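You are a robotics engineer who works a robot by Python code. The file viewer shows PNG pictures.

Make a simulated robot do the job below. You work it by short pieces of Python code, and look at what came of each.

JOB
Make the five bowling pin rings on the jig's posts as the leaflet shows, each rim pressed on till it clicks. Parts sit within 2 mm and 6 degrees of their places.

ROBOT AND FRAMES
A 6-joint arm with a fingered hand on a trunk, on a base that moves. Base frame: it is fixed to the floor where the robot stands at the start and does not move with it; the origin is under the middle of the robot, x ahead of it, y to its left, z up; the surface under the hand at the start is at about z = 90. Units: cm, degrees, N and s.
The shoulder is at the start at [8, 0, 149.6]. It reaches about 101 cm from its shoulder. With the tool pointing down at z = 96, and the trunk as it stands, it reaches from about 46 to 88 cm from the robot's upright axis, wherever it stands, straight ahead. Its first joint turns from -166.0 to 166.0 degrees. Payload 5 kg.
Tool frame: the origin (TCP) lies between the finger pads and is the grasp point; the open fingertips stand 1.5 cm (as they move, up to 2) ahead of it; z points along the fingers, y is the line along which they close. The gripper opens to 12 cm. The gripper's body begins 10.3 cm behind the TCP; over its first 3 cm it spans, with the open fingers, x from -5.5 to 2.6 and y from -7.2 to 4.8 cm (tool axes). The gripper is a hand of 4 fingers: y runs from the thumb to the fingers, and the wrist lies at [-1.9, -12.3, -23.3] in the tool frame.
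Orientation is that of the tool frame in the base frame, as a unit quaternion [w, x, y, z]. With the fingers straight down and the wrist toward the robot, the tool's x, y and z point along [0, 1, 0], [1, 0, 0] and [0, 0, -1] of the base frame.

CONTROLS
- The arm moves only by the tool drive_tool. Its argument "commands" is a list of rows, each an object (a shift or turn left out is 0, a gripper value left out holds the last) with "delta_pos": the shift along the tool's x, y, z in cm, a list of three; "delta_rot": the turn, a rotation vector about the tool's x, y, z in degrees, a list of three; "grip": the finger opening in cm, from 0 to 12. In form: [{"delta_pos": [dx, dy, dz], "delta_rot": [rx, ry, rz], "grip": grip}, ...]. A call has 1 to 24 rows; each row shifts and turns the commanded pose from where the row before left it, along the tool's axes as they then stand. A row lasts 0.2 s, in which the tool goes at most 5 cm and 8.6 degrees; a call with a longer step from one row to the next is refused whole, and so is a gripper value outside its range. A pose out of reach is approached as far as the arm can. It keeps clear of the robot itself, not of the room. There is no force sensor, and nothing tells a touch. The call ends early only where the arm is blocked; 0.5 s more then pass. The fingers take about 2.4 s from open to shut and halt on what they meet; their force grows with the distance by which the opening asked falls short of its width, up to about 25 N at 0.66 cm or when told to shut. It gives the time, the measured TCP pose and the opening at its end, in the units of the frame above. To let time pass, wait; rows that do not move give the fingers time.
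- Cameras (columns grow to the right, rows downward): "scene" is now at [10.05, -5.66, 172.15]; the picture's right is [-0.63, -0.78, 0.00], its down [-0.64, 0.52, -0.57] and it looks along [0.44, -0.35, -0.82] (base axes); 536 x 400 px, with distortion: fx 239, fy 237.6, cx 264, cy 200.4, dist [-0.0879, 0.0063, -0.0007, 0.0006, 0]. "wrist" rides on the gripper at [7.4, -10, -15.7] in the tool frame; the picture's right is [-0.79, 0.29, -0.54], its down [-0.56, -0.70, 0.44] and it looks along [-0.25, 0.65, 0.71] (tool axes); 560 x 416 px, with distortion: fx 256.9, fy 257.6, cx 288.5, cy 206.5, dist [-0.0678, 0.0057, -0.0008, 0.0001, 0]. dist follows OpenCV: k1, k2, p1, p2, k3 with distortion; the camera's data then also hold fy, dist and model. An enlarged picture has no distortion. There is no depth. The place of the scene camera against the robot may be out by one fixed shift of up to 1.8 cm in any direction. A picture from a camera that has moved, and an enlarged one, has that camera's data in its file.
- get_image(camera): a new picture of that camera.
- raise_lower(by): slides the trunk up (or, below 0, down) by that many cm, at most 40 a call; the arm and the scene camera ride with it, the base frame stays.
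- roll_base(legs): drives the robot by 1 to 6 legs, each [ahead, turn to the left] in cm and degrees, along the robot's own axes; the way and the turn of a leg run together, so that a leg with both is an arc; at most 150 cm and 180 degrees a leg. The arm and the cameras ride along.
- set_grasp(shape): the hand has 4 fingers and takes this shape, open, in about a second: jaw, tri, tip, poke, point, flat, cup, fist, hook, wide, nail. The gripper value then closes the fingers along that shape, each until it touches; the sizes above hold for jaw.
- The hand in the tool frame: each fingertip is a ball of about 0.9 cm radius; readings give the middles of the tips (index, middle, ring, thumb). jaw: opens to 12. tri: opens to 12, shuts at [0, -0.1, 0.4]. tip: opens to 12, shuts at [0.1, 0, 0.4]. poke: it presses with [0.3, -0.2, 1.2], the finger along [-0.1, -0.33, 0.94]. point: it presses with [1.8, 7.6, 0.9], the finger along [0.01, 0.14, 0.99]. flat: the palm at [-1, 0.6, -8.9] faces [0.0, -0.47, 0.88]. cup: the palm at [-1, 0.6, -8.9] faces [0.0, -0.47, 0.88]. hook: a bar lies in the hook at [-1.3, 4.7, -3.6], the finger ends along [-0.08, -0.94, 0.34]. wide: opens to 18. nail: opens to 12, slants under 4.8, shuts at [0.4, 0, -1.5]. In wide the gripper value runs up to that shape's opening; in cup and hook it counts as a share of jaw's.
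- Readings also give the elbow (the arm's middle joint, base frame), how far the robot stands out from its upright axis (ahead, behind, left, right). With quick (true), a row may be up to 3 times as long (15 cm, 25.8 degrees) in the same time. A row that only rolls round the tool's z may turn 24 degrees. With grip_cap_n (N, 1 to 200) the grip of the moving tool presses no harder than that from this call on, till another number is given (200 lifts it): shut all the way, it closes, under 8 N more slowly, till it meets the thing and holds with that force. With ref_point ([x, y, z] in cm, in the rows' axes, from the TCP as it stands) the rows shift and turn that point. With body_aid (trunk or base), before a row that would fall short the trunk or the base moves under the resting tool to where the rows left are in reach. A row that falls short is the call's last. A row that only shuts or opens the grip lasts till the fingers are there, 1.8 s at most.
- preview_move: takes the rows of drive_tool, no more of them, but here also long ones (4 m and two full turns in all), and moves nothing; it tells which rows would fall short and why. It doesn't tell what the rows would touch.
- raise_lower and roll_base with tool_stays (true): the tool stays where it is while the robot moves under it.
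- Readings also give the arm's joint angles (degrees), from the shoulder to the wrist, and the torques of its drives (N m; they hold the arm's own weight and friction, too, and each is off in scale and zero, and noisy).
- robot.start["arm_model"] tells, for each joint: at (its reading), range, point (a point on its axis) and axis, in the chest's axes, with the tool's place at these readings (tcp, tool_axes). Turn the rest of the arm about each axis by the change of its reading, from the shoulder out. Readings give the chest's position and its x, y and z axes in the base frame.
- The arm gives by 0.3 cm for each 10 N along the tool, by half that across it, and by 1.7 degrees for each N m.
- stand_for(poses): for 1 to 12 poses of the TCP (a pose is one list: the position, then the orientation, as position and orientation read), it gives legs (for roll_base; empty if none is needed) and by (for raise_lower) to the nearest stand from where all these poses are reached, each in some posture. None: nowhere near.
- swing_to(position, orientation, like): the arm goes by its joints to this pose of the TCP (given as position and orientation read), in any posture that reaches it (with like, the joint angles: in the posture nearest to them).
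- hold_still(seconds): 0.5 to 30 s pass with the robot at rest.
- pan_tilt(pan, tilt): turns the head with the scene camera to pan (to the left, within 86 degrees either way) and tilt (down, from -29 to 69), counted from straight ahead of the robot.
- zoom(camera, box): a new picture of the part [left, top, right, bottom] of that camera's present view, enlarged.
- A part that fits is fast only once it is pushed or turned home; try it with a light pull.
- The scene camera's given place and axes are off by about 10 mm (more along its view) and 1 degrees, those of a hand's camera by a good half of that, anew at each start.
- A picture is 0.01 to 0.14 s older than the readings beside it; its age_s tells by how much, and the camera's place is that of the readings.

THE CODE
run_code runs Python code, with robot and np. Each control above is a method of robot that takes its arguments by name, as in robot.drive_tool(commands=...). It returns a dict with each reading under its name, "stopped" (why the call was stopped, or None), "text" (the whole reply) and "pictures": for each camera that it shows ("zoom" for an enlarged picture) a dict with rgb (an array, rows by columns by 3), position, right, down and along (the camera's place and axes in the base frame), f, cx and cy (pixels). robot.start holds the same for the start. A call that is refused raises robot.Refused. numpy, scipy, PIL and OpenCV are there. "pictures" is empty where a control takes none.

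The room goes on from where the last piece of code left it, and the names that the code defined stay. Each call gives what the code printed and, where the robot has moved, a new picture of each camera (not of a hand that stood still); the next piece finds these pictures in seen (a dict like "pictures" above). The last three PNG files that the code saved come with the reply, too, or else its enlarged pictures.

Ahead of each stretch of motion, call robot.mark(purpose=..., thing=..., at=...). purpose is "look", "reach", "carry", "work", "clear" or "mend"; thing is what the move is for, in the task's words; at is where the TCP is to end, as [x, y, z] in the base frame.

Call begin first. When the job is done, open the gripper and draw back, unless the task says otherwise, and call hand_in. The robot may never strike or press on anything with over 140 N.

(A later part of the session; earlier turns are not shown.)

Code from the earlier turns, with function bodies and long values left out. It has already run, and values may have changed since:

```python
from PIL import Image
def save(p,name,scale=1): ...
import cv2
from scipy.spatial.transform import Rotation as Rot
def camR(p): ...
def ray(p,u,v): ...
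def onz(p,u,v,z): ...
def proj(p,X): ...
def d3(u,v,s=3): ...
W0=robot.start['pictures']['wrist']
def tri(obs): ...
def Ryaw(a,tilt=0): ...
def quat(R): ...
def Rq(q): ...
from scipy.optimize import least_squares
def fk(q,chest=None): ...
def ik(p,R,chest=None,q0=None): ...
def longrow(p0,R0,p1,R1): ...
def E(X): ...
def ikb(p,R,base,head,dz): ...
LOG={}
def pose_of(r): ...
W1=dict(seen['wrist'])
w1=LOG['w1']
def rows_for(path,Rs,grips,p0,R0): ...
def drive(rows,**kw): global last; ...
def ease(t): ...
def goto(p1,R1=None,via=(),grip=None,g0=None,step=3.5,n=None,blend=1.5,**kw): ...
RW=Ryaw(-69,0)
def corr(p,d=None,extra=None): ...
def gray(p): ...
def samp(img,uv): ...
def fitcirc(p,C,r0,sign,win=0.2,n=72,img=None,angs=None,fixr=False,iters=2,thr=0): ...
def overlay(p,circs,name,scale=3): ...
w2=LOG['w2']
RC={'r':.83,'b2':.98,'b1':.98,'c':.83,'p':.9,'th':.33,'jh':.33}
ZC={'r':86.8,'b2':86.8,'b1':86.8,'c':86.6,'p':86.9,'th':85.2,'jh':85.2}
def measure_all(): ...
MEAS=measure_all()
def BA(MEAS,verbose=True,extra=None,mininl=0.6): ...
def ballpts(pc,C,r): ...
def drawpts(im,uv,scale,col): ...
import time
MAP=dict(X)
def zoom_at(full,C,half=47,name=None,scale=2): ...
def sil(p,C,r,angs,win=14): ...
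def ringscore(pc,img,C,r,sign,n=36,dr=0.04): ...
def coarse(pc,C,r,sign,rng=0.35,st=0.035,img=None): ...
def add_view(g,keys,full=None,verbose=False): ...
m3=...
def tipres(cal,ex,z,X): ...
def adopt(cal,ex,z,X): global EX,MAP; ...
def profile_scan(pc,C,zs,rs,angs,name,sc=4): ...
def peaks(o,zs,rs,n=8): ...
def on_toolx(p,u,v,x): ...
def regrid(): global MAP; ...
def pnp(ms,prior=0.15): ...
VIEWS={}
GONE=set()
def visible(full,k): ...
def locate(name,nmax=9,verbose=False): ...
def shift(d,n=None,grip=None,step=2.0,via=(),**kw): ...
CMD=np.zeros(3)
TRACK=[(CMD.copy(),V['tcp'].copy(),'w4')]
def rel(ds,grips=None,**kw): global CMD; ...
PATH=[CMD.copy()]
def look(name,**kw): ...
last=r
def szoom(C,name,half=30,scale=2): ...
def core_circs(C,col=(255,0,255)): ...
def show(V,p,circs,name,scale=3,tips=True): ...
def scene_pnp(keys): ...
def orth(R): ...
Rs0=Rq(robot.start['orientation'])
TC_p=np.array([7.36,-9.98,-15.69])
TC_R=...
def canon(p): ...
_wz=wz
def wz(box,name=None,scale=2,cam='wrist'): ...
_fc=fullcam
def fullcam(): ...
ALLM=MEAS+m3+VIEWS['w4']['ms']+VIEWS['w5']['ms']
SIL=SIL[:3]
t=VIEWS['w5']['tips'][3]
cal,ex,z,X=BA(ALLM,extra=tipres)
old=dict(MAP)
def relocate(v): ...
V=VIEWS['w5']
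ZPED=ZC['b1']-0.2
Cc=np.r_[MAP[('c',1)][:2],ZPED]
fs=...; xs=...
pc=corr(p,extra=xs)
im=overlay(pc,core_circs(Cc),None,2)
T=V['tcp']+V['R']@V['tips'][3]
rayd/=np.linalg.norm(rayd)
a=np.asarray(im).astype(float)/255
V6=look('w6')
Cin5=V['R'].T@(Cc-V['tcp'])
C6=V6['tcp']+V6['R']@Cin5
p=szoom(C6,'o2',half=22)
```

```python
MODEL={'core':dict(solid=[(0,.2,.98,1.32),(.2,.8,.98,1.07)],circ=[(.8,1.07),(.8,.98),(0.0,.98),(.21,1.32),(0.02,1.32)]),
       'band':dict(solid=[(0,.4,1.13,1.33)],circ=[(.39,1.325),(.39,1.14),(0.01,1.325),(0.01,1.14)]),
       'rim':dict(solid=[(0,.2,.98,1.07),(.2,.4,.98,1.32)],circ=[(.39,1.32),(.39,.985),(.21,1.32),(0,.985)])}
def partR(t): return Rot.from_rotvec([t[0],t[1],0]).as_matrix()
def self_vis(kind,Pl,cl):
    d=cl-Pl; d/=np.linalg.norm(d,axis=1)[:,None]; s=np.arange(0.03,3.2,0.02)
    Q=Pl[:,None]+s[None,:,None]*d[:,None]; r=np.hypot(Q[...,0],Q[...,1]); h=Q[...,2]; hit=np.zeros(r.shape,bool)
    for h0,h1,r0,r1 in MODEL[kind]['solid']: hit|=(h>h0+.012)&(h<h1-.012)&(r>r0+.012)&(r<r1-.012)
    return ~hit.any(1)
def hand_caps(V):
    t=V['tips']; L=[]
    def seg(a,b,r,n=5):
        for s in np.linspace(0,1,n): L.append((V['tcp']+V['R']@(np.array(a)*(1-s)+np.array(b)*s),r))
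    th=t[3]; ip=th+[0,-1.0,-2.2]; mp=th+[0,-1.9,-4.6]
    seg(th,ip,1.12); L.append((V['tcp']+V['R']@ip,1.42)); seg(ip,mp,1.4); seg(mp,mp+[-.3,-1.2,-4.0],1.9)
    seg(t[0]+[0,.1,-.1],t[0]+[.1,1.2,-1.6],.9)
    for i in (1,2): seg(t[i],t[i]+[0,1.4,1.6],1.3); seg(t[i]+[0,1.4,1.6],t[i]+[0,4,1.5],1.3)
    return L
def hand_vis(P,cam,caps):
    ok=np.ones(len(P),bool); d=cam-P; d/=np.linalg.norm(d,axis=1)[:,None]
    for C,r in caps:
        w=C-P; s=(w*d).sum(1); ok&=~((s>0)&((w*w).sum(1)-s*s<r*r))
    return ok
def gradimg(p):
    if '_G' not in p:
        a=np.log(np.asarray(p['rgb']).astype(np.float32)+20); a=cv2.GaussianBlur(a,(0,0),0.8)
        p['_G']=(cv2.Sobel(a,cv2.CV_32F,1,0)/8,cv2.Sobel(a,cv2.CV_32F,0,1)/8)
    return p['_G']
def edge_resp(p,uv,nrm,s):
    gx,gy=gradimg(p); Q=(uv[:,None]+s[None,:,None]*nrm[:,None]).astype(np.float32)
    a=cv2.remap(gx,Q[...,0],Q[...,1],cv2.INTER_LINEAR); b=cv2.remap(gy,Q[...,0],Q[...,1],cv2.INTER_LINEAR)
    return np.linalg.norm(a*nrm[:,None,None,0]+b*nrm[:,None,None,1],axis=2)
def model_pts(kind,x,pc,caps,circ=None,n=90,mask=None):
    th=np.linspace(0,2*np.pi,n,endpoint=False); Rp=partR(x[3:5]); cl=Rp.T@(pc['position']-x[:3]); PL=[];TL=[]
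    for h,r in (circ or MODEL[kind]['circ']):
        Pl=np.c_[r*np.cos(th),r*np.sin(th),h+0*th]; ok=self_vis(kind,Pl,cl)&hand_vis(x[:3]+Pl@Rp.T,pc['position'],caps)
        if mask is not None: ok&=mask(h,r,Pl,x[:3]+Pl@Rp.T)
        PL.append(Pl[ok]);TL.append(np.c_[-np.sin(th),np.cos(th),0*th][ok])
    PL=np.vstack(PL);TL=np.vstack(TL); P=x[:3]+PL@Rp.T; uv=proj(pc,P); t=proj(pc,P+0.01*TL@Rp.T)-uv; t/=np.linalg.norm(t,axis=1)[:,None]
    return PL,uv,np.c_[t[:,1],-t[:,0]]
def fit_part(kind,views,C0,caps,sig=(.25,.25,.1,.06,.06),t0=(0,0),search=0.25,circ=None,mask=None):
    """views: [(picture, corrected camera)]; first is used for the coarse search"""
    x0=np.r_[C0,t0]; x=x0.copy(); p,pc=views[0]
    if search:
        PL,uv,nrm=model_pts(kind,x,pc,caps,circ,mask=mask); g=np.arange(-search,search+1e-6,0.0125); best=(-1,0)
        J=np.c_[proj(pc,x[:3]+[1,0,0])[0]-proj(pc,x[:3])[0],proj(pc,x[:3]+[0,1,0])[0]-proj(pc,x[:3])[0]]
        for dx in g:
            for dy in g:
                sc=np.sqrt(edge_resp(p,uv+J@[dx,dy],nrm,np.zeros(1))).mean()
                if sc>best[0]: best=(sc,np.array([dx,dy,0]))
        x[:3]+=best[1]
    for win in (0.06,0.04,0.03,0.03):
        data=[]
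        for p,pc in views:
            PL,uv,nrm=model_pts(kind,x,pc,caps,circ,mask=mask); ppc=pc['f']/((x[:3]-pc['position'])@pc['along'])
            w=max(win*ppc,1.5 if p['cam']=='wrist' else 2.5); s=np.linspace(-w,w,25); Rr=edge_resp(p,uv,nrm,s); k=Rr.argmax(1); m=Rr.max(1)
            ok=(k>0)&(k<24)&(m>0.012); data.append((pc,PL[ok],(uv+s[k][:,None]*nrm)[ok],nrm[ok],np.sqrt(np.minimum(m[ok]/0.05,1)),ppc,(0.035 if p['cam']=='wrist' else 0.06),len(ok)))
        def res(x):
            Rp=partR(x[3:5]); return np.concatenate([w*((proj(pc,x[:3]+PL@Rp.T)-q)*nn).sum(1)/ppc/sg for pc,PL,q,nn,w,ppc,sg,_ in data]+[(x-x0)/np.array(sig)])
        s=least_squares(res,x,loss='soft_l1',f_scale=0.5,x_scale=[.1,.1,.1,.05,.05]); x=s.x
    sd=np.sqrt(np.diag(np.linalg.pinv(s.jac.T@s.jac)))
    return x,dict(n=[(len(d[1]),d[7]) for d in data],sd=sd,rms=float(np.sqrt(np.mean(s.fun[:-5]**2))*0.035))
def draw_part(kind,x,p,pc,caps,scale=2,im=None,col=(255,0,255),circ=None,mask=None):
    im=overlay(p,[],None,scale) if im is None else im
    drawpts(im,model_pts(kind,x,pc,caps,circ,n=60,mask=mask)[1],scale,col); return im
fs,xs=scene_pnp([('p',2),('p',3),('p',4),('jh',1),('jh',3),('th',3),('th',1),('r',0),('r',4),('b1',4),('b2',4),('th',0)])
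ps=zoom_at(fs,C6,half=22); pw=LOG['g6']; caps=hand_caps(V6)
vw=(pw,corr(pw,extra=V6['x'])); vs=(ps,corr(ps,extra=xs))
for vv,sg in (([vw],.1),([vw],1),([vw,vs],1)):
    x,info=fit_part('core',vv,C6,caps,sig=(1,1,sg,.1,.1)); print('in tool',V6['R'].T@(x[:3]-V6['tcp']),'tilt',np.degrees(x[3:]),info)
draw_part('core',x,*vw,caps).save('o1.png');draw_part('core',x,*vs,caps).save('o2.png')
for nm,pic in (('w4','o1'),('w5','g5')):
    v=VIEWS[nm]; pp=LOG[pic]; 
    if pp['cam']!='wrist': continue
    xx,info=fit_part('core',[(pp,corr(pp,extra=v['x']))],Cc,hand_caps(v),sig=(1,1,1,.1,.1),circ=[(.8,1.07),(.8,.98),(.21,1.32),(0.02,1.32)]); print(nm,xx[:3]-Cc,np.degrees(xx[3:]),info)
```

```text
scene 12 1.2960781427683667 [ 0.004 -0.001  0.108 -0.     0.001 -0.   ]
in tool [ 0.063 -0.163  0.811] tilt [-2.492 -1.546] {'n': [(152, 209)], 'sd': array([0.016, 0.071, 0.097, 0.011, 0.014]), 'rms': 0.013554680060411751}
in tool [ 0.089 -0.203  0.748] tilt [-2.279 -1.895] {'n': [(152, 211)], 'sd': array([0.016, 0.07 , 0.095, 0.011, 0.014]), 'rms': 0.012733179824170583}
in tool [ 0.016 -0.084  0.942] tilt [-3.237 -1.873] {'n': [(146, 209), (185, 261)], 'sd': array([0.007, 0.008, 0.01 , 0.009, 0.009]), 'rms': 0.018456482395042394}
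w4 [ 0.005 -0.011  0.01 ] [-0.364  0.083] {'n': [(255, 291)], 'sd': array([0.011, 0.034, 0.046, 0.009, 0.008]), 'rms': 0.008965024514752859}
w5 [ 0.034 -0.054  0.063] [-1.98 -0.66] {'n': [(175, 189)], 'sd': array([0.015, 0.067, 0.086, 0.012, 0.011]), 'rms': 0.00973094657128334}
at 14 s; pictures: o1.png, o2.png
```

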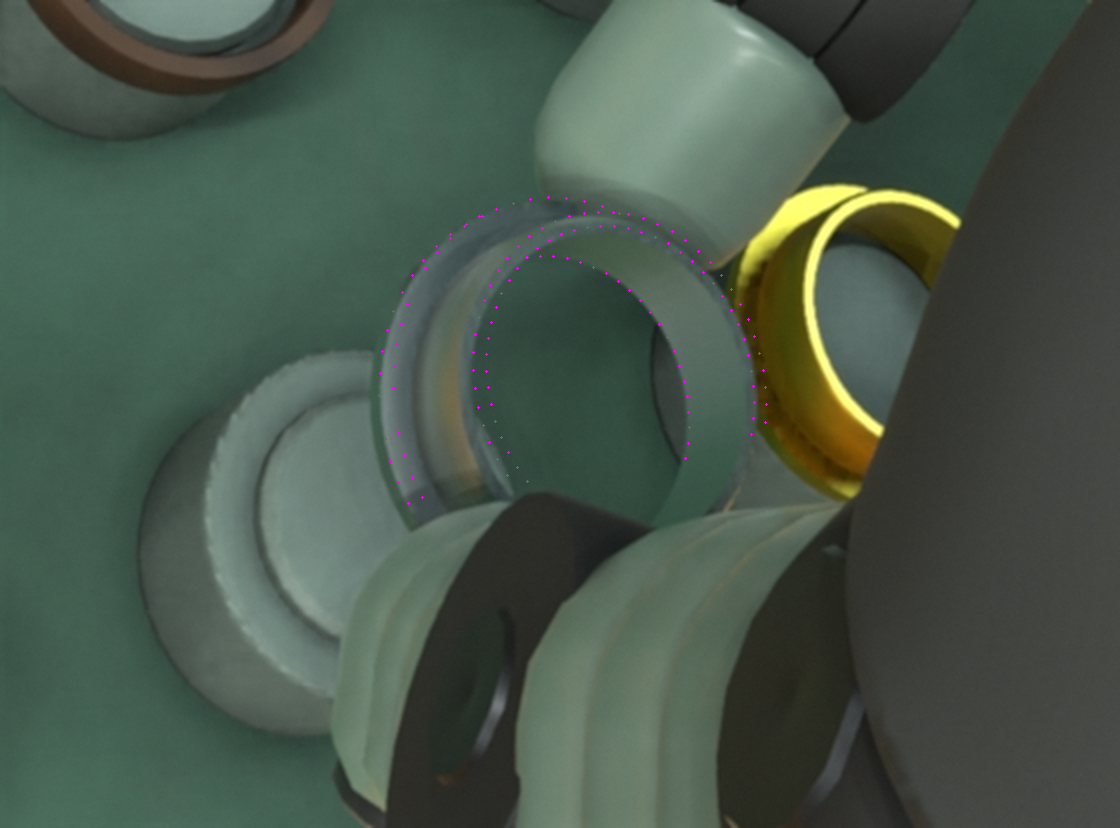

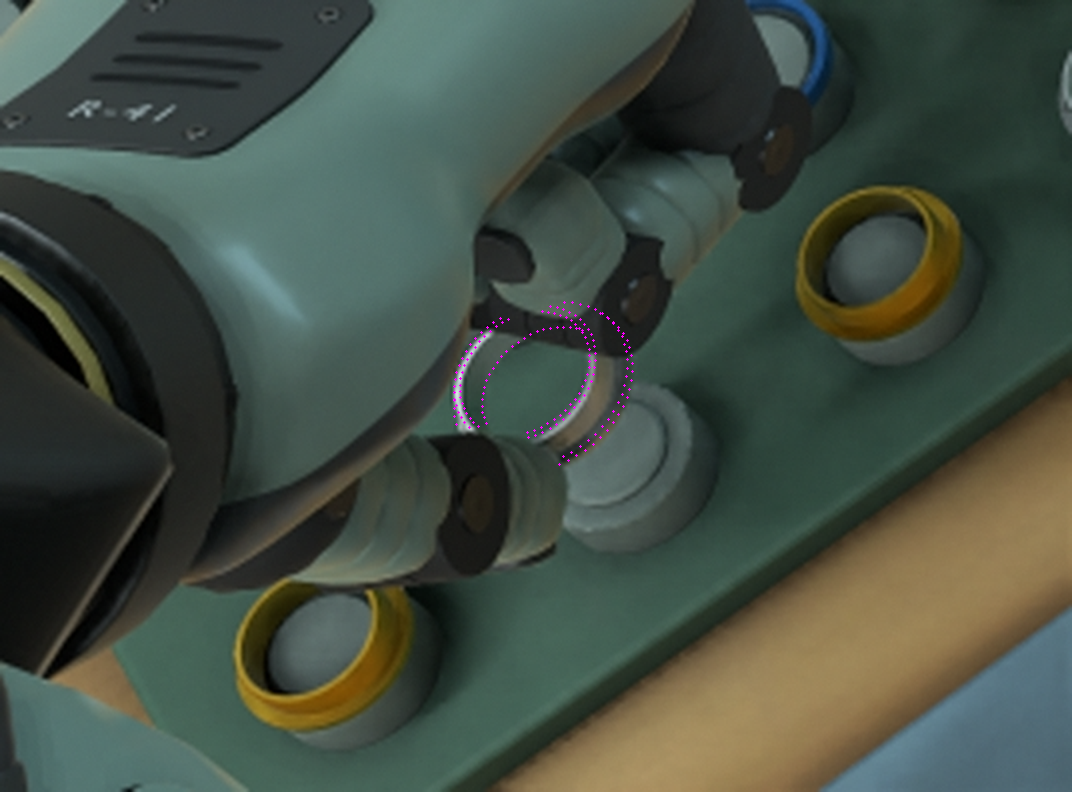

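```python
rng=np.random.default_rng(0)
def batch_score(p,pc,PL,nrm,XS,sat):
    Rp=Rot.from_rotvec(np.c_[XS[:,3:5],np.zeros(len(XS))]).as_matrix()
    P=XS[:,None,:3]+np.einsum('nij,mj->nmi',Rp,PL); uv=proj(pc,P.reshape(-1,3)).reshape(len(XS),-1,2).astype(np.float32)
    gx,gy=gradimg(p); a=cv2.remap(gx,uv[...,0],uv[...,1],cv2.INTER_LINEAR); b=cv2.remap(gy,uv[...,0],uv[...,1],cv2.INTER_LINEAR)
    g=np.linalg.norm(a*nrm[None,:,None,0]+b*nrm[None,:,None,1],axis=2)
    return (g/(g+sat)).mean(1)
def fit_part(kind,views,C0,caps,sig=(.15,.15,.08,.05,.05),t0=(0,0),circ=None,mask=None,lam=0.004,ws=0.5,starts=6):
    x0=np.r_[C0,t0]; sig=np.array(sig,float); xb=x0
    def prep(x): return [(p,pc,*model_pts(kind,x,pc,caps,circ,mask=mask)[::2]) for p,pc in views]
    def score(D,XS):
        s=-lam*(((XS-x0)/sig)**2).sum(1)/2
        for p,pc,PL,nrm in D:
            if len(PL)>10: s=s+(1 if p['cam']=='wrist' else ws)*batch_score(p,pc,PL,nrm,XS,0.04 if p['cam']=='wrist' else 0.08)
        return s
    D=prep(x0); XS=x0+rng.normal(size=(12000,5))*sig*[1,1,.7,.6,.6]; S=score(D,XS); seeds=[]
    for i in np.argsort(-S)[:400]:
        if all(np.linalg.norm(proj(views[0][1],XS[i,:3]+[0,0,.3])-proj(views[0][1],q[:3]+[0,0,.3]))>3 for q in seeds): seeds.append(XS[i])
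        if len(seeds)>=starts: break
    out=[]
    def cem(D,m,C,its):
        for it in range(its):
            XS=rng.multivariate_normal(m,C,300); S=score(D,XS); El=XS[np.argsort(-S)[:35]]; dm=El-m; m=El.mean(0); C=0.35*C+0.65*dm.T@dm/len(El)
        return m,score(D,m[None])[0]
    for q in seeds: out.append(cem(D,q,np.diag(np.minimum([.025,.025,.025,.02,.02],sig)**2),14))
    out.sort(key=lambda o:-o[1]); m=out[0][0]
    D=prep(m); m,s=cem(D,m,np.diag(np.minimum([.015,.015,.015,.012,.012],sig)**2),16)
    alt=[round(float(o[1]),3) for o in out if np.linalg.norm(proj(views[0][1],o[0][:3]+[0,0,.3])-proj(views[0][1],m[:3]+[0,0,.3]))>3]
    return m,dict(score=round(float(s),3),first=round(float(out[0][1]),3),alt=alt[:1],n=[len(d[2]) for d in D])
t=time.time()
for vv,sg in (([vw],.08),([vw],.3),([vw,vs],.3)):
    x,info=fit_part('core',vv,C6,caps,sig=(.15,.15,sg,.05,.05)); print('in tool',V6['R'].T@(x[:3]-V6['tcp']),'tilt',np.degrees(x[3:]),info)
print(time.time()-t)
draw_part('core',x,*vw,caps).save('o1.png');draw_part('core',x,*vs,caps).save('o2.png')
```

```text
in tool [ 0.047 -0.119  0.959] tilt [-7.576 -2.616] {'score': 0.611, 'first': 0.615, 'alt': [0.562], 'n': [210]}
in tool [ 0.031 -0.092  1.002] tilt [-7.752 -2.679] {'score': 0.613, 'first': 0.617, 'alt': [0.562], 'n': [210]}
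in tool [ 0.031 -0.087  1.009] tilt [-7.753 -2.872] {'score': 0.892, 'first': 0.899, 'alt': [0.812], 'n': [211, 257]}
22.08067512512207
at 14 s; pictures: o1.png, o2.png
```

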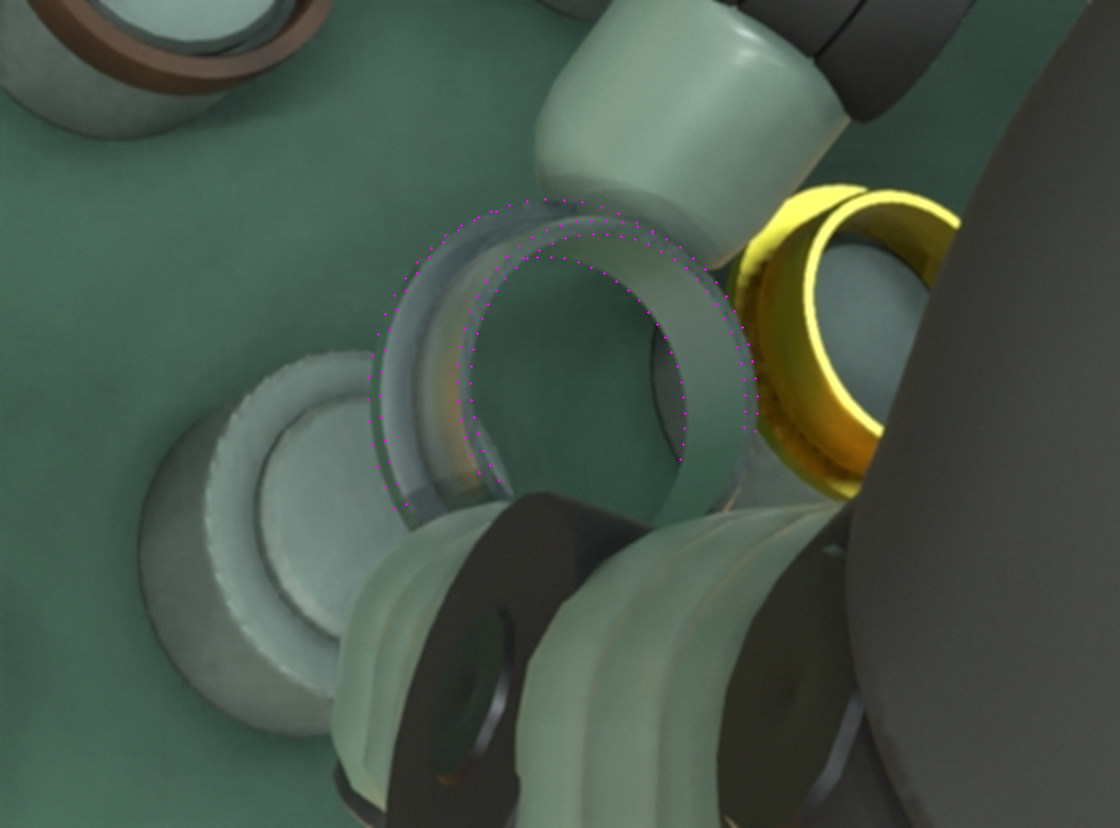

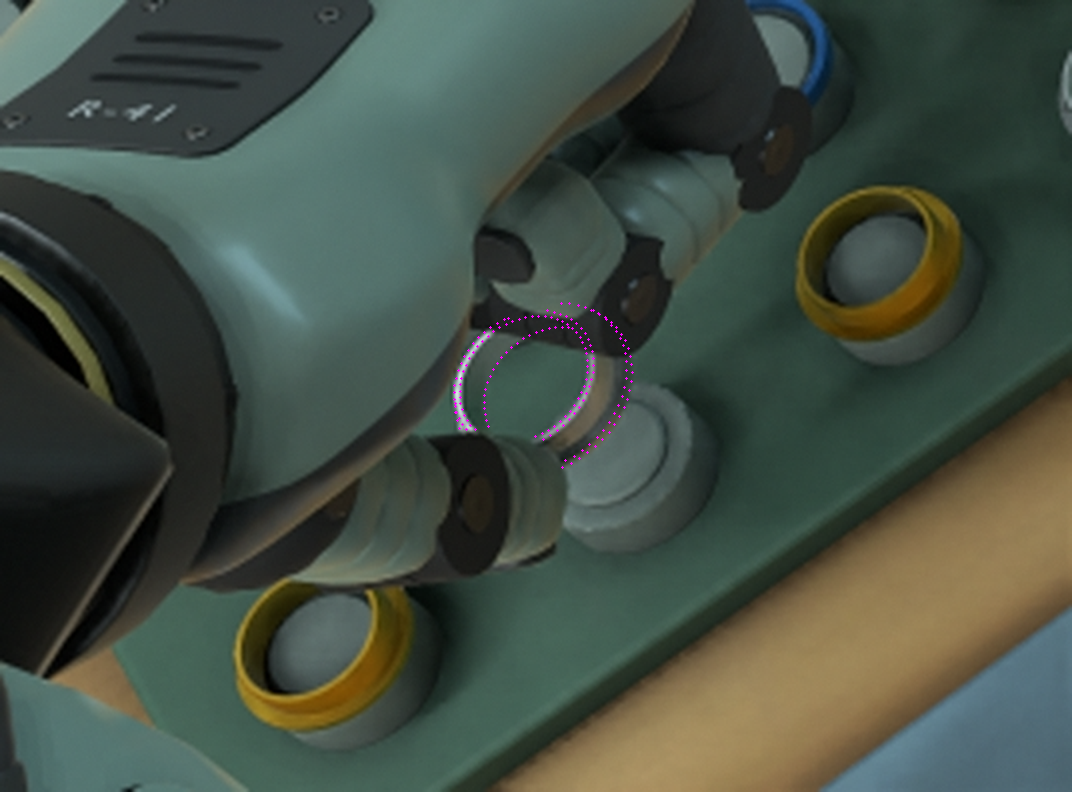

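```python
RCMD=RW.copy()
def polyline(P,blend):
    D=[P[0]]
    for i in range(1,len(P)-1):
        a,b,c=P[i-1],P[i],P[i+1]; la,lc=np.linalg.norm(b-a),np.linalg.norm(c-b)
        if la<1e-6 or lc<1e-6: continue
        s=b+(a-b)/la*min(blend,la*0.6); e=b+(c-b)/lc*min(blend,lc*0.6 if i==len(P)-2 else lc*0.4)
        for t in np.linspace(0,1,9): D.append((1-t)**2*s+2*t*(1-t)*b+t*t*e)
    D.append(P[-1]); return np.array(D)
def send(pts,Rs=None,grips=None,**kw):
    """pts: commanded places (CMD space), Rs: commanded orientations"""
    global CMD,RCMD
    Rs=[RCMD]*len(pts) if Rs is None else Rs; grips=[None]*len(pts) if grips is None else grips
    rows=rows_for(pts,Rs,grips,CMD,RCMD); r=drive(rows,**kw)
    for q in pts: PATH.append(np.array(q))
    CMD=np.array(pts[-1],float); RCMD=Rs[-1]
    print('t %.1f'%r['time_s'],'read',r['position'],'w',r['width'],'tips',r['fingertips'][0],r['fingertips'][3]); return r
def plan(d,via=(),R1=None,vmax=3.0,vend=0.35,acc=0.9,blend=1.2,rot=(0.1,0.85)):
    """smooth path by offsets from the commanded place; speeds in cm a row"""
    D=polyline([CMD]+[CMD+np.array(v,float) for v in via]+[CMD+np.array(d,float)],blend)
    S=np.r_[0,np.cumsum(np.linalg.norm(np.diff(D,axis=0),axis=1)+1e-9)]; L=S[-1]
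    ss=np.linspace(0,L,400); v=np.minimum(vmax,np.minimum(np.sqrt(vend**2+2*acc*ss),np.sqrt(vend**2+2*acc*0.6*(L-ss))))
    T=np.r_[0,np.cumsum(np.diff(ss)/((v[1:]+v[:-1])/2))]; n=int(max(1,np.ceil(T[-1])))
    s=np.interp(np.arange(1,n+1)/n*T[-1],T,ss); pts=[np.array([np.interp(q,S,D[:,k]) for k in range(3)]) for q in s]
    rv=Rot.from_matrix(RCMD.T@(RCMD if R1 is None else R1)).as_rotvec()
    Rs=[RCMD@Rot.from_rotvec(rv*np.clip((q/L-rot[0])/(rot[1]-rot[0]),0,1)).as_matrix() for q in s]
    return pts,Rs
def intool(V,x): return V['R'].T@(x[:3]-V['tcp']),V['R'].T@partR(x[3:])[:,2]
def inworld(V,Cin,ax):
    a=V['R']@ax; w=np.cross([0,0,1.],a); return np.r_[V['tcp']+V['R']@Cin,w[:2]]
Cin,Ax=intool(V6,x); print(Cin,Ax)
dR=Rot.from_rotvec(-np.r_[x[3:],0]).as_matrix()
goal=np.r_[MAP[('p',0)][:2],ZC['p']+0.35]; tcp1=goal-dR@V6['R']@Cin; d=tcp1-V6['tcp']; print(tcp1,d)
pts,Rs=plan(d,via=[[d[0],d[1],0]],R1=dR@RCMD); print(len(pts))
r=send(pts,Rs)
V7=look('w7',verbose=True); x0=inworld(V7,Cin,Ax); print('predicted',x0[:3]-goal,np.degrees(x0[3:]))
pw=zoom_at(V7['full'],x0[:3],name='g7'); caps=hand_caps(V7); vw=(pw,corr(pw,extra=V7['x']))
x,info=fit_part('core',[vw],x0[:3],caps,sig=(.08,.08,.06,.04,.04),t0=x0[3:]); print('fit',x[:3]-goal,np.degrees(x[3:]),info,intool(V7,x))
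im=draw_part('core',x,*vw,caps); 
def drawcirc(im,pc,C,r,col,scale=2):
    th=np.linspace(0,2*np.pi,60,endpoint=False); drawpts(im,proj(pc,np.array(C)+r*np.c_[np.cos(th),np.sin(th),0*th]),scale,col)
drawcirc(im,vw[1],MAP[('p',0)],.9,(0,255,255)); drawcirc(im,vw[1],MAP[('p',0)]-[0,0,.6],1.22,(255,255,0)); im.save('o1.png')
p=szoom(x[:3],'o2',half=22)
```

```text
[ 0.031 -0.087  1.009] [ 0.004 -0.148 -0.989]
[38.303 -6.361 89.329] [-6.882  8.204 -1.275]
8
t 15.6 read [38.33, -6.29, 89.32] w 1.99 tips [0.23, 1.75, 0.61] [-0.01, -2.14, 0.36]
('jh', 0) [0.044 0.126 0.   ] 0.347 1.0
('th', 2) [0.044 0.138 0.   ] 0.352 1.0
('b1', 0) [0.02  0.148 0.   ] 0.955 1.0
('th', 0) [0.008 0.161 0.   ] 0.357 1.0
('b1', 1) [0.027 0.176 0.   ] 0.957 1.0
('b2', 0) [-0.055  0.246  0.   ] 1.021 0.69
('b2', 1) [-0.026  0.264  0.   ] 1.013 0.78
('b1', 2) [0.04 0.19 0.  ] 0.954 1.0
('r', 0) [0.002 0.169 0.   ] 0.813 1.0
w7 n 8 rms 1.91 tcp(map) [38.304 -6.377 89.439] map-read [-0.043 -0.1    0.053] rot [-0.11  0.04 -0.04]
   actual-cmd [ 0.081 -0.204  0.022]
predicted [-0.002 -0.013  0.11 ] [0.14  0.144]
fit [-0.005 -0.026  0.084] [0.071 0.23 ] {'score': 0.598, 'first': 0.598, 'alt': [], 'n': [212]} (array([ 0.024, -0.073,  1.033]), array([ 0.006, -0.148, -0.989]))
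at 16 s; pictures: scene, wrist, g7.png, o1.png, o2.png
```

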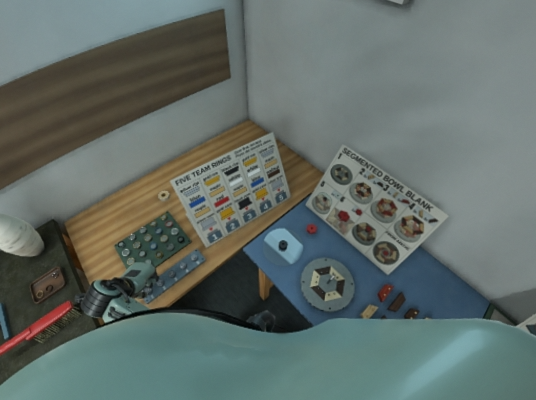

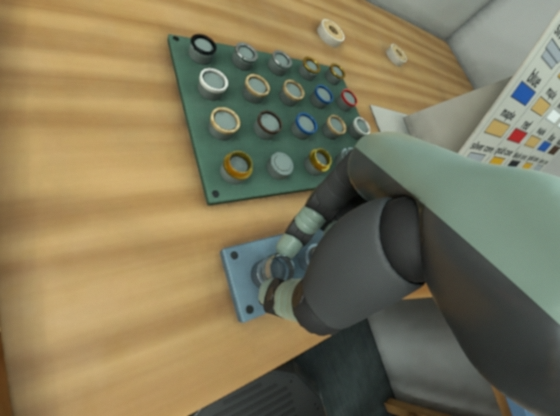

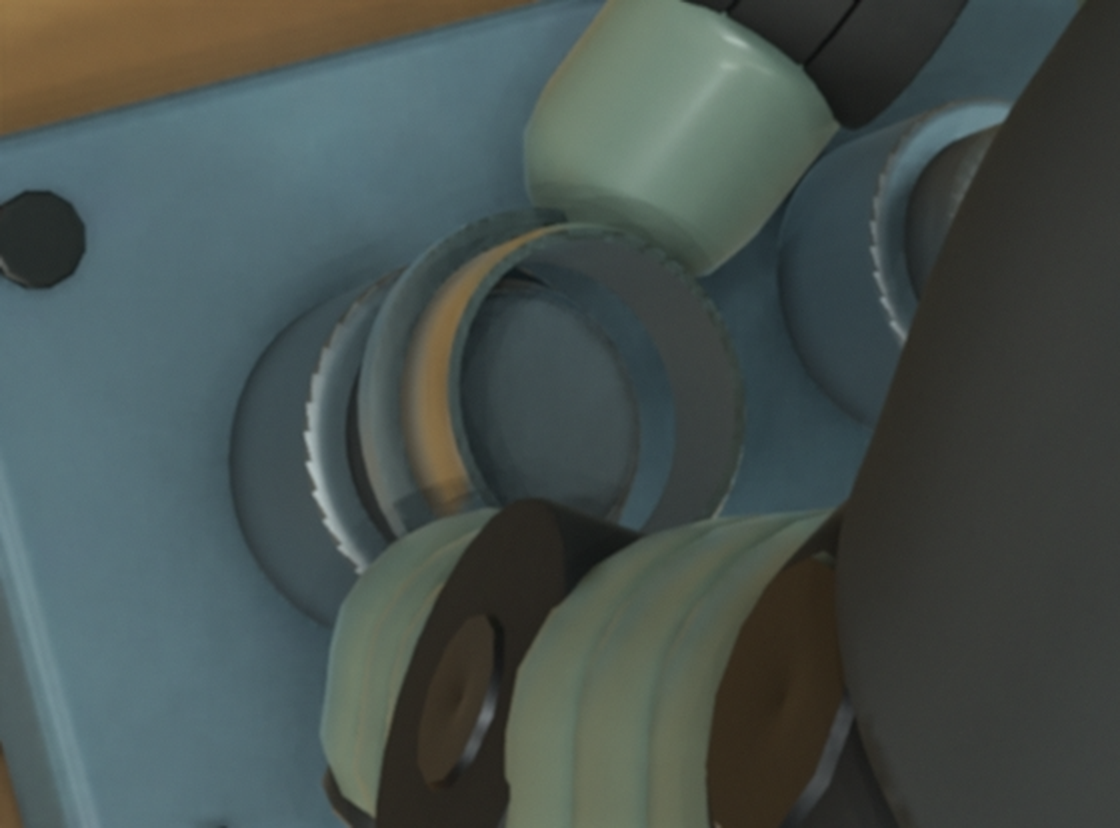

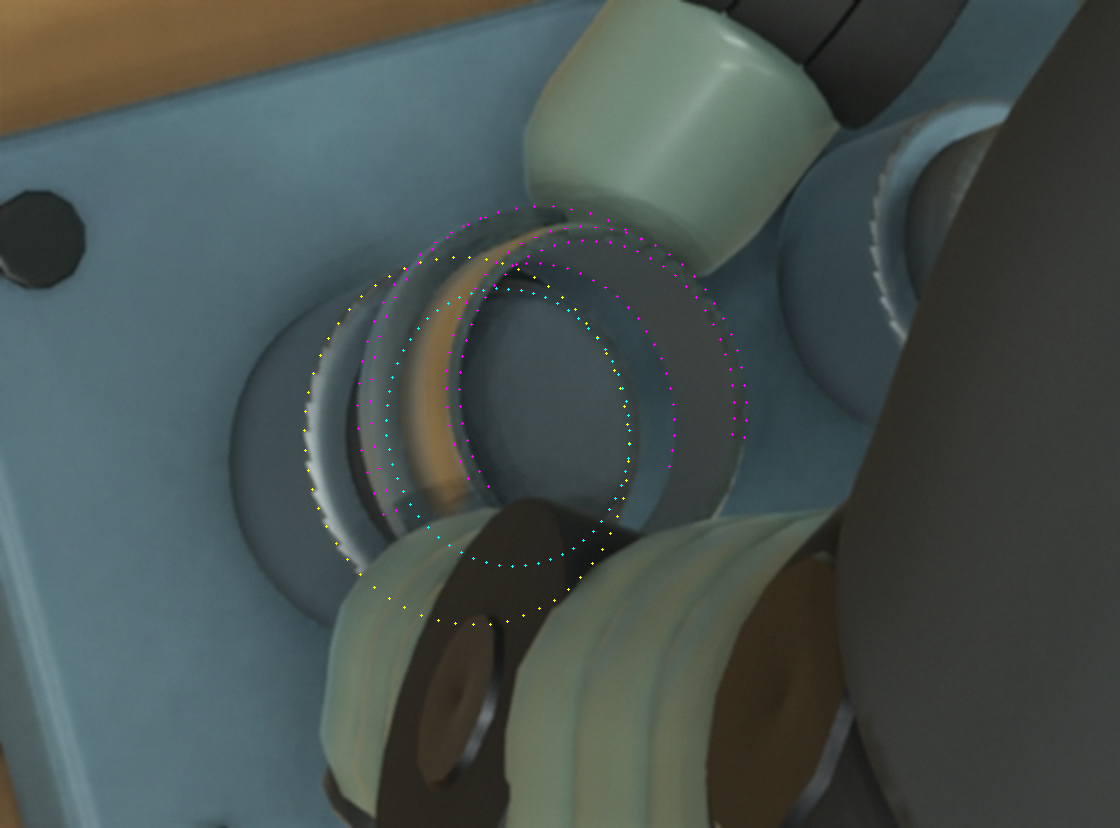

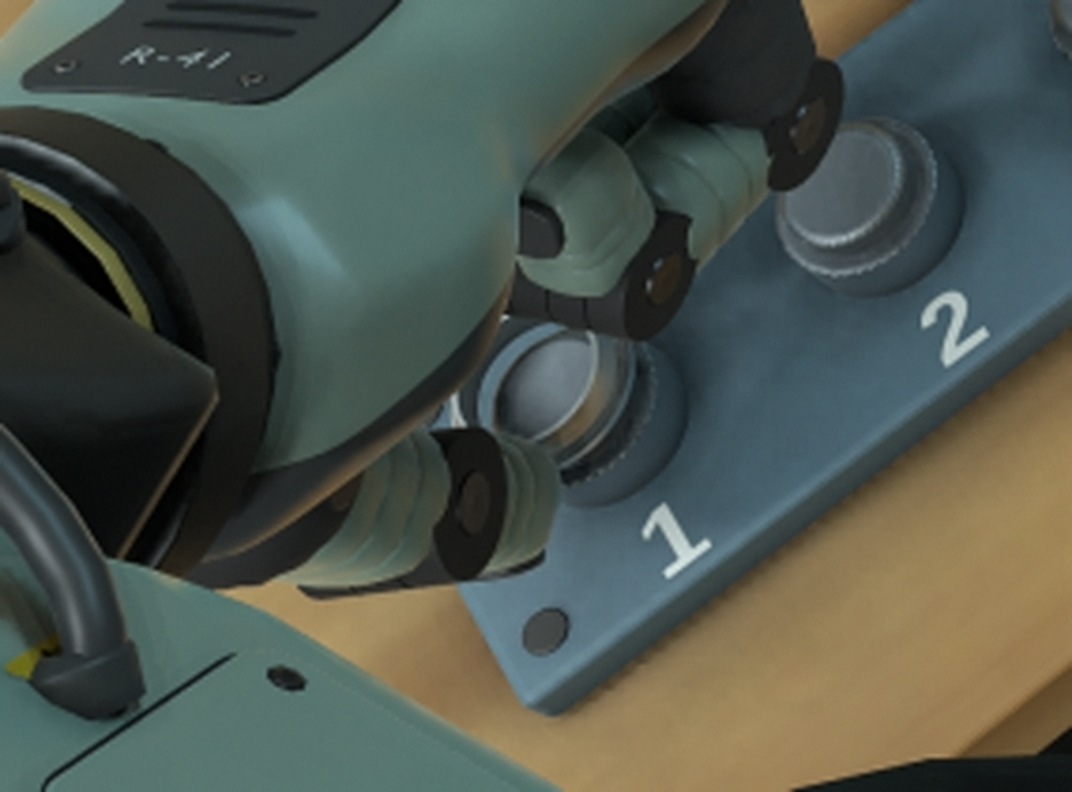

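```python
def locate(name,nmax=10,verbose=False):
    full=fullcam(); pc=corr(full)
    ks=[k for k in MAP if k[0] in('th','jh','b1','b2','r') and k not in GONE and visible(full,k)]
    ks.sort(key=lambda k:np.linalg.norm(MAP[k]-pc['position'])*(0.7 if k[0] in('th','jh') else 1))
    ms=[m for m in add_view(name,ks[:nmax],full,verbose) if m[4]['inl']>=0.8 and abs(m[4]['r']-RC[m[2][0]])<0.035]
    x,rms=pnp(ms); pe=corr(full,extra=x)
    dR=Rot.from_rotvec(x[3:]).as_matrix(); tcp=pe['position']+dR@(full['tcp']-pc['position'])
    v=dict(name=name,full=full,ms=ms,x=x,tcp=tcp,R=dR@full['Rt'],tips=np.array(last['fingertips']),read=full['read']); VIEWS[name]=v
    print(name,'n',len(ms),'rms %.2f'%rms,'tcp(map)',tcp,'map-read',tcp-full['read'],'rot-cmd',np.degrees(Rot.from_matrix(v['R']@RCMD.T).as_rotvec()).round(2))
    return v
HANDPOLY=np.array([[258,305],[262,283],[278,240],[300,205],[325,170],[365,133],[400,130],[560,170],[560,416],[520,416],[470,375],[425,290],[330,340],[300,330],[264,315]],np.float32)
V7=locate('w7b'); print([m[2] for m in V7['ms']])
vw=(pw,corr(pw,extra=V7['x'])); x0=inworld(V7,Cin,Ax); caps=hand_caps(V7)
x,info=fit_part('core',[vw],x0[:3],caps,sig=(.08,.08,.06,.04,.04),t0=x0[3:],starts=2); print('fit',x[:3]-goal,np.degrees(x[3:]),info)
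ZJ=87.43
lat=np.r_[MAP[('p',0)][:2]-x[:2],0]; dz=x[2]-ZJ+0.02; print(lat,dz)
assert np.linalg.norm(lat)<0.08
r=send([CMD+lat-[0,0,dz*f] for f in (.22,.42,.62,.83,1)])
V8=look('w8'); x0=inworld(V8,Cin,Ax); seat=np.r_[MAP[('p',0)][:2],ZJ]; print('predicted',x0[:3]-seat)
pw=zoom_at(V8['full'],x0[:3],name='g8'); caps=hand_caps(V8); vw=(pw,corr(pw,extra=V8['x']))
x,info=fit_part('core',[vw],x0[:3],caps,sig=(.08,.08,.1,.04,.04),t0=x0[3:],starts=3,circ=[(.8,1.07),(.8,.98),(.21,1.32),(0.02,1.32)]); print('fit',x[:3]-seat,np.degrees(x[3:]),info,intool(V8,x))
im=draw_part('core',x,*vw,caps); drawcirc(im,vw[1],MAP[('p',0)],.9,(0,255,255)); im.save('o1.png')
p=szoom(x[:3],'o2',half=22)
```

```text
w7b n 7 rms 0.53 tcp(map) [38.303 -6.384 89.443] map-read [-0.027 -0.094  0.123] rot-cmd [ 0.46  0.11 -0.22]
[('jh', 0), ('jh', 2), ('th', 2), ('th', 0), ('b1', 0), ('b1', 1), ('b1', 2)]
fit [-0.006 -0.032  0.087] [0.128 0.259] {'score': 0.598, 'first': 0.598, 'alt': [], 'n': [212]}
[0.006 0.032 0.   ] 1.021532342282843
t 16.9 read [38.31, -6.33, 88.53] w 1.98 tips [0.23, 1.75, 0.61] [-0.01, -2.14, 0.36]
w8 n 8 rms 0.41 tcp(map) [38.312 -6.388 88.495] map-read [ 0.002 -0.058 -0.035] rot-cmd [ 0.51  0.12 -0.25]
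   actual-cmd [ 0.083 -0.248  0.1  ]
predicted [ 0.006 -0.023  0.081]
fit [ 0.009 -0.033  0.037] [1.289 0.158] {'score': 0.659, 'first': 0.658, 'alt': [], 'n': [182]} (array([ 0.029, -0.07 ,  1.052]), array([-0.002, -0.131, -0.991]))
at 17 s; pictures: scene, wrist, g8.png, o1.png, o2.png
```

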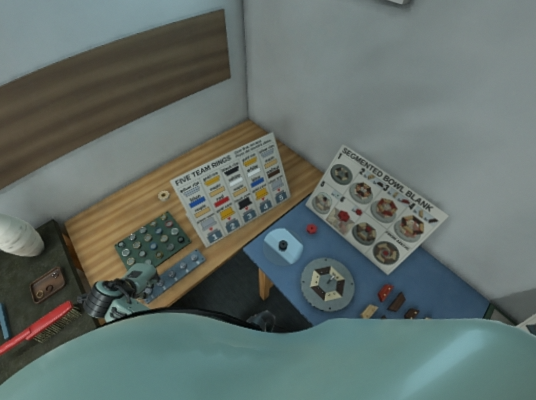

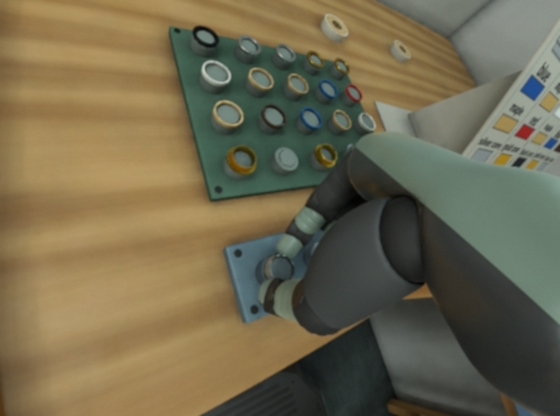

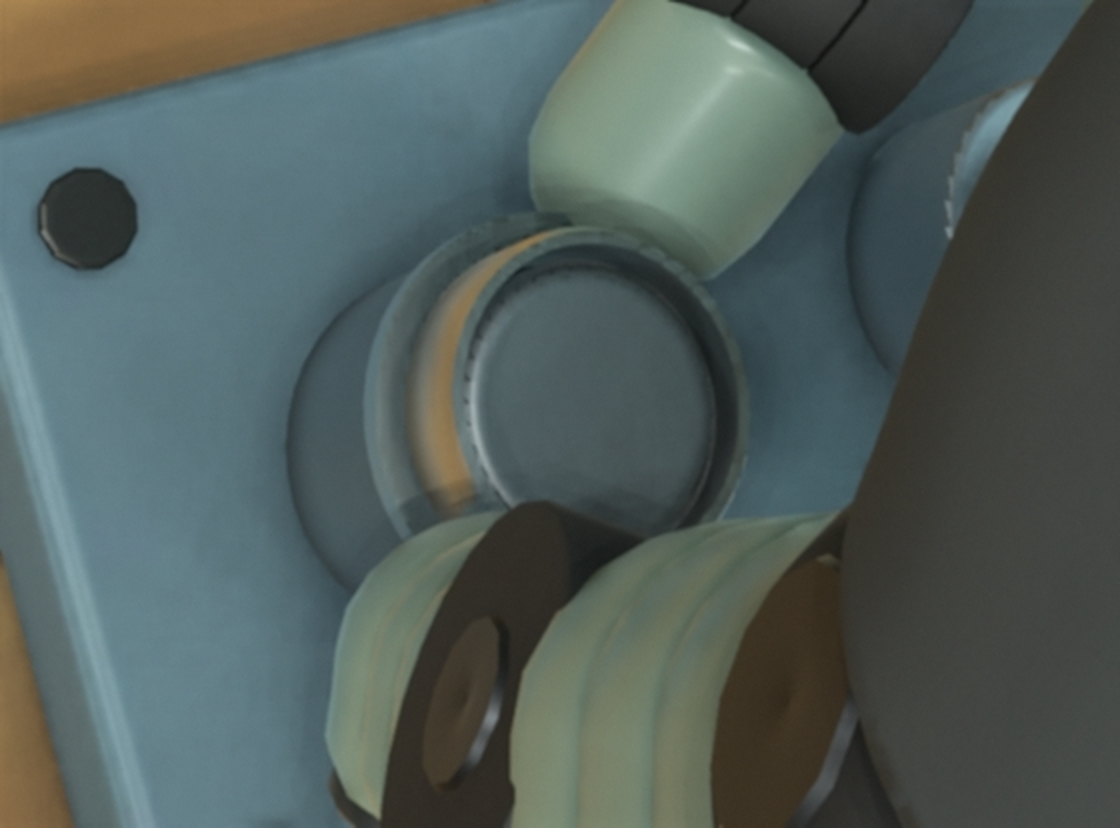

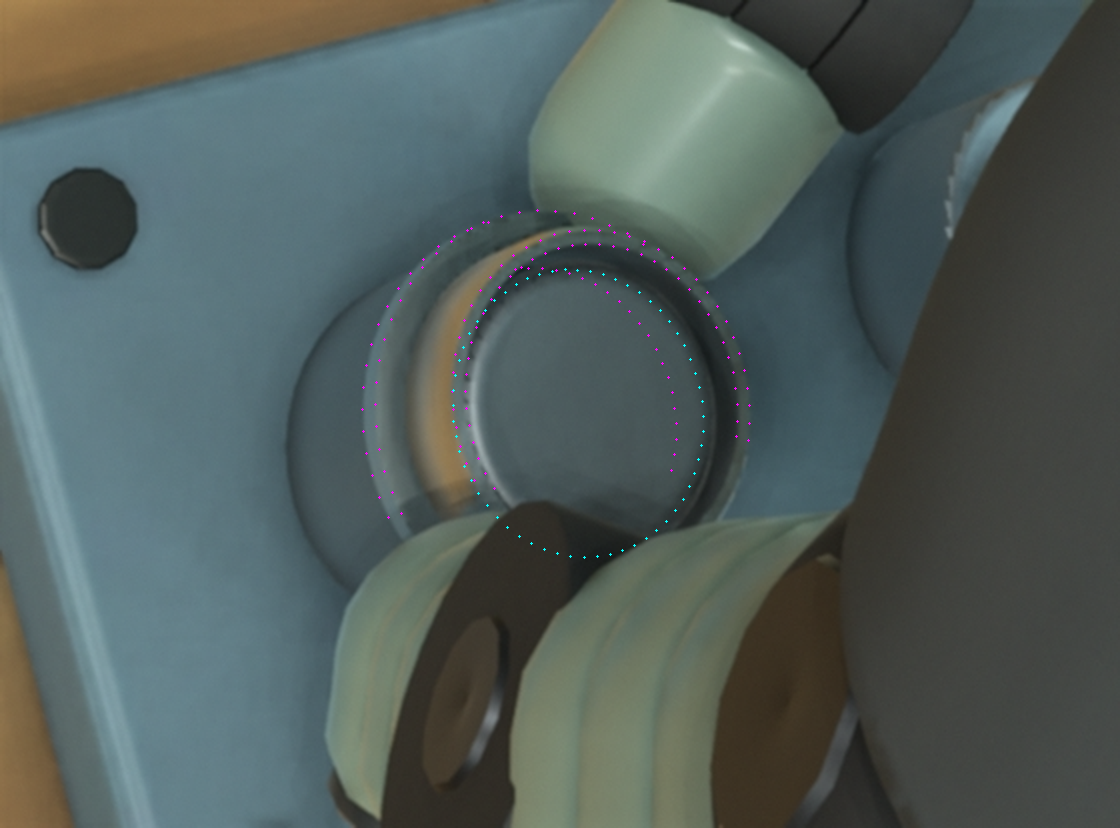

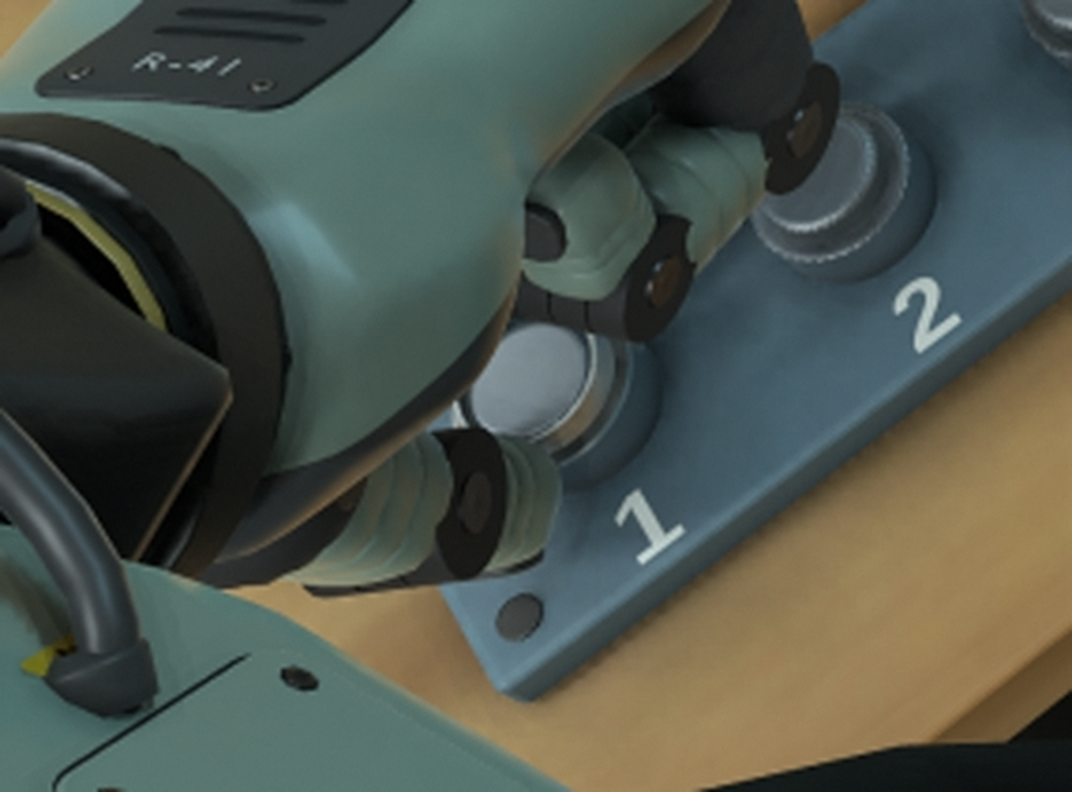

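```python
T0=TRACK[0][1].copy()
RG=Rot.from_rotvec(RW[:,0]*np.radians(-1.5)).as_matrix()@RW
GP=np.array([0.08,-0.12,0.47])
OFF=np.array([0.05,-0.15,0.03])
def tcp_for(k,h,R=None):
    R=RG if R is None else R
    return np.r_[MAP[k][:2],ZPED+h]-R@GP
def reach(k,h,name,what,R=None,release=True,zc=90.9,opening=3.7):
    R=RG if R is None else R; tgt=tcp_for(k,h,R); d=tgt-T0-OFF-CMD; up=zc-(CMD+T0+OFF)[2]
    if release:
        robot.mark(purpose='clear',thing='let go of the part on its post',at=[float(v) for v in CMD+T0+OFF])
        send([CMD],grips=[opening])
    robot.mark(purpose='reach',thing=what,at=[float(v) for v in tgt])
    pts,Rs=plan(d,via=[[0,0,up],[d[0],d[1],up]],R1=R,vend=0.45,rot=(0.15,0.8)); print(len(pts),'rows')
    send(pts,Rs,[opening]*len(pts))
    V=look(name); print('off',V['tcp']-tgt,'in tool',R.T@(V['tcp']-tgt)); return V,tgt
V,tgt=reach(('b1',0),0.2,'a1','maple band for post 1')
Cc=np.r_[MAP[('b1',0)][:2],ZPED]
pw=zoom_at(V['full'],Cc,name='g'); caps=hand_caps(V); vw=(pw,corr(pw,extra=V['x']))
x,info=fit_part('band',[vw],Cc,caps,sig=(.05,.05,.05,.02,.02),starts=2,circ=MODEL['band']['circ'][:3]); print('fit',x[:3]-Cc,np.degrees(x[3:]),info)
im=draw_part('band',x,*vw,caps)
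for i,rr in ((0,.92),(3,1.0)): drawpts(im,ballpts(vw[1],V['tcp']+V['R']@V['tips'][i],rr),2,(255,80,0))
im.save('o1.png')
p=szoom(MAP[('p',0)],'o2',half=22)
```

```text
t 18.6 read [38.3, -6.33, 88.52] w 3.53 tips [0.11, 2.68, 0.49] [0.04, -2.96, 0.4]
10 rows
t 21.0 read [51.24, -12.0, 87.56] w 3.47 tips [0.11, 2.68, 0.49] [0.01, -2.76, 0.36]
a1 n 5 rms 0.15 tcp(map) [ 51.267 -11.975  87.632] map-read [0.027 0.025 0.072] rot-cmd [ 0.27  0.27 -0.32]
   actual-cmd [ 0.101 -0.204 -0.043]
off [ 0.051 -0.054 -0.073] in tool [0.028 0.067 0.074]
fit [0.008 0.001 0.013] [-0.253  0.102] {'score': 0.78, 'first': 0.78, 'alt': [], 'n': [195]}
at 21 s; pictures: scene, wrist, g.png, o1.png, o2.png
```

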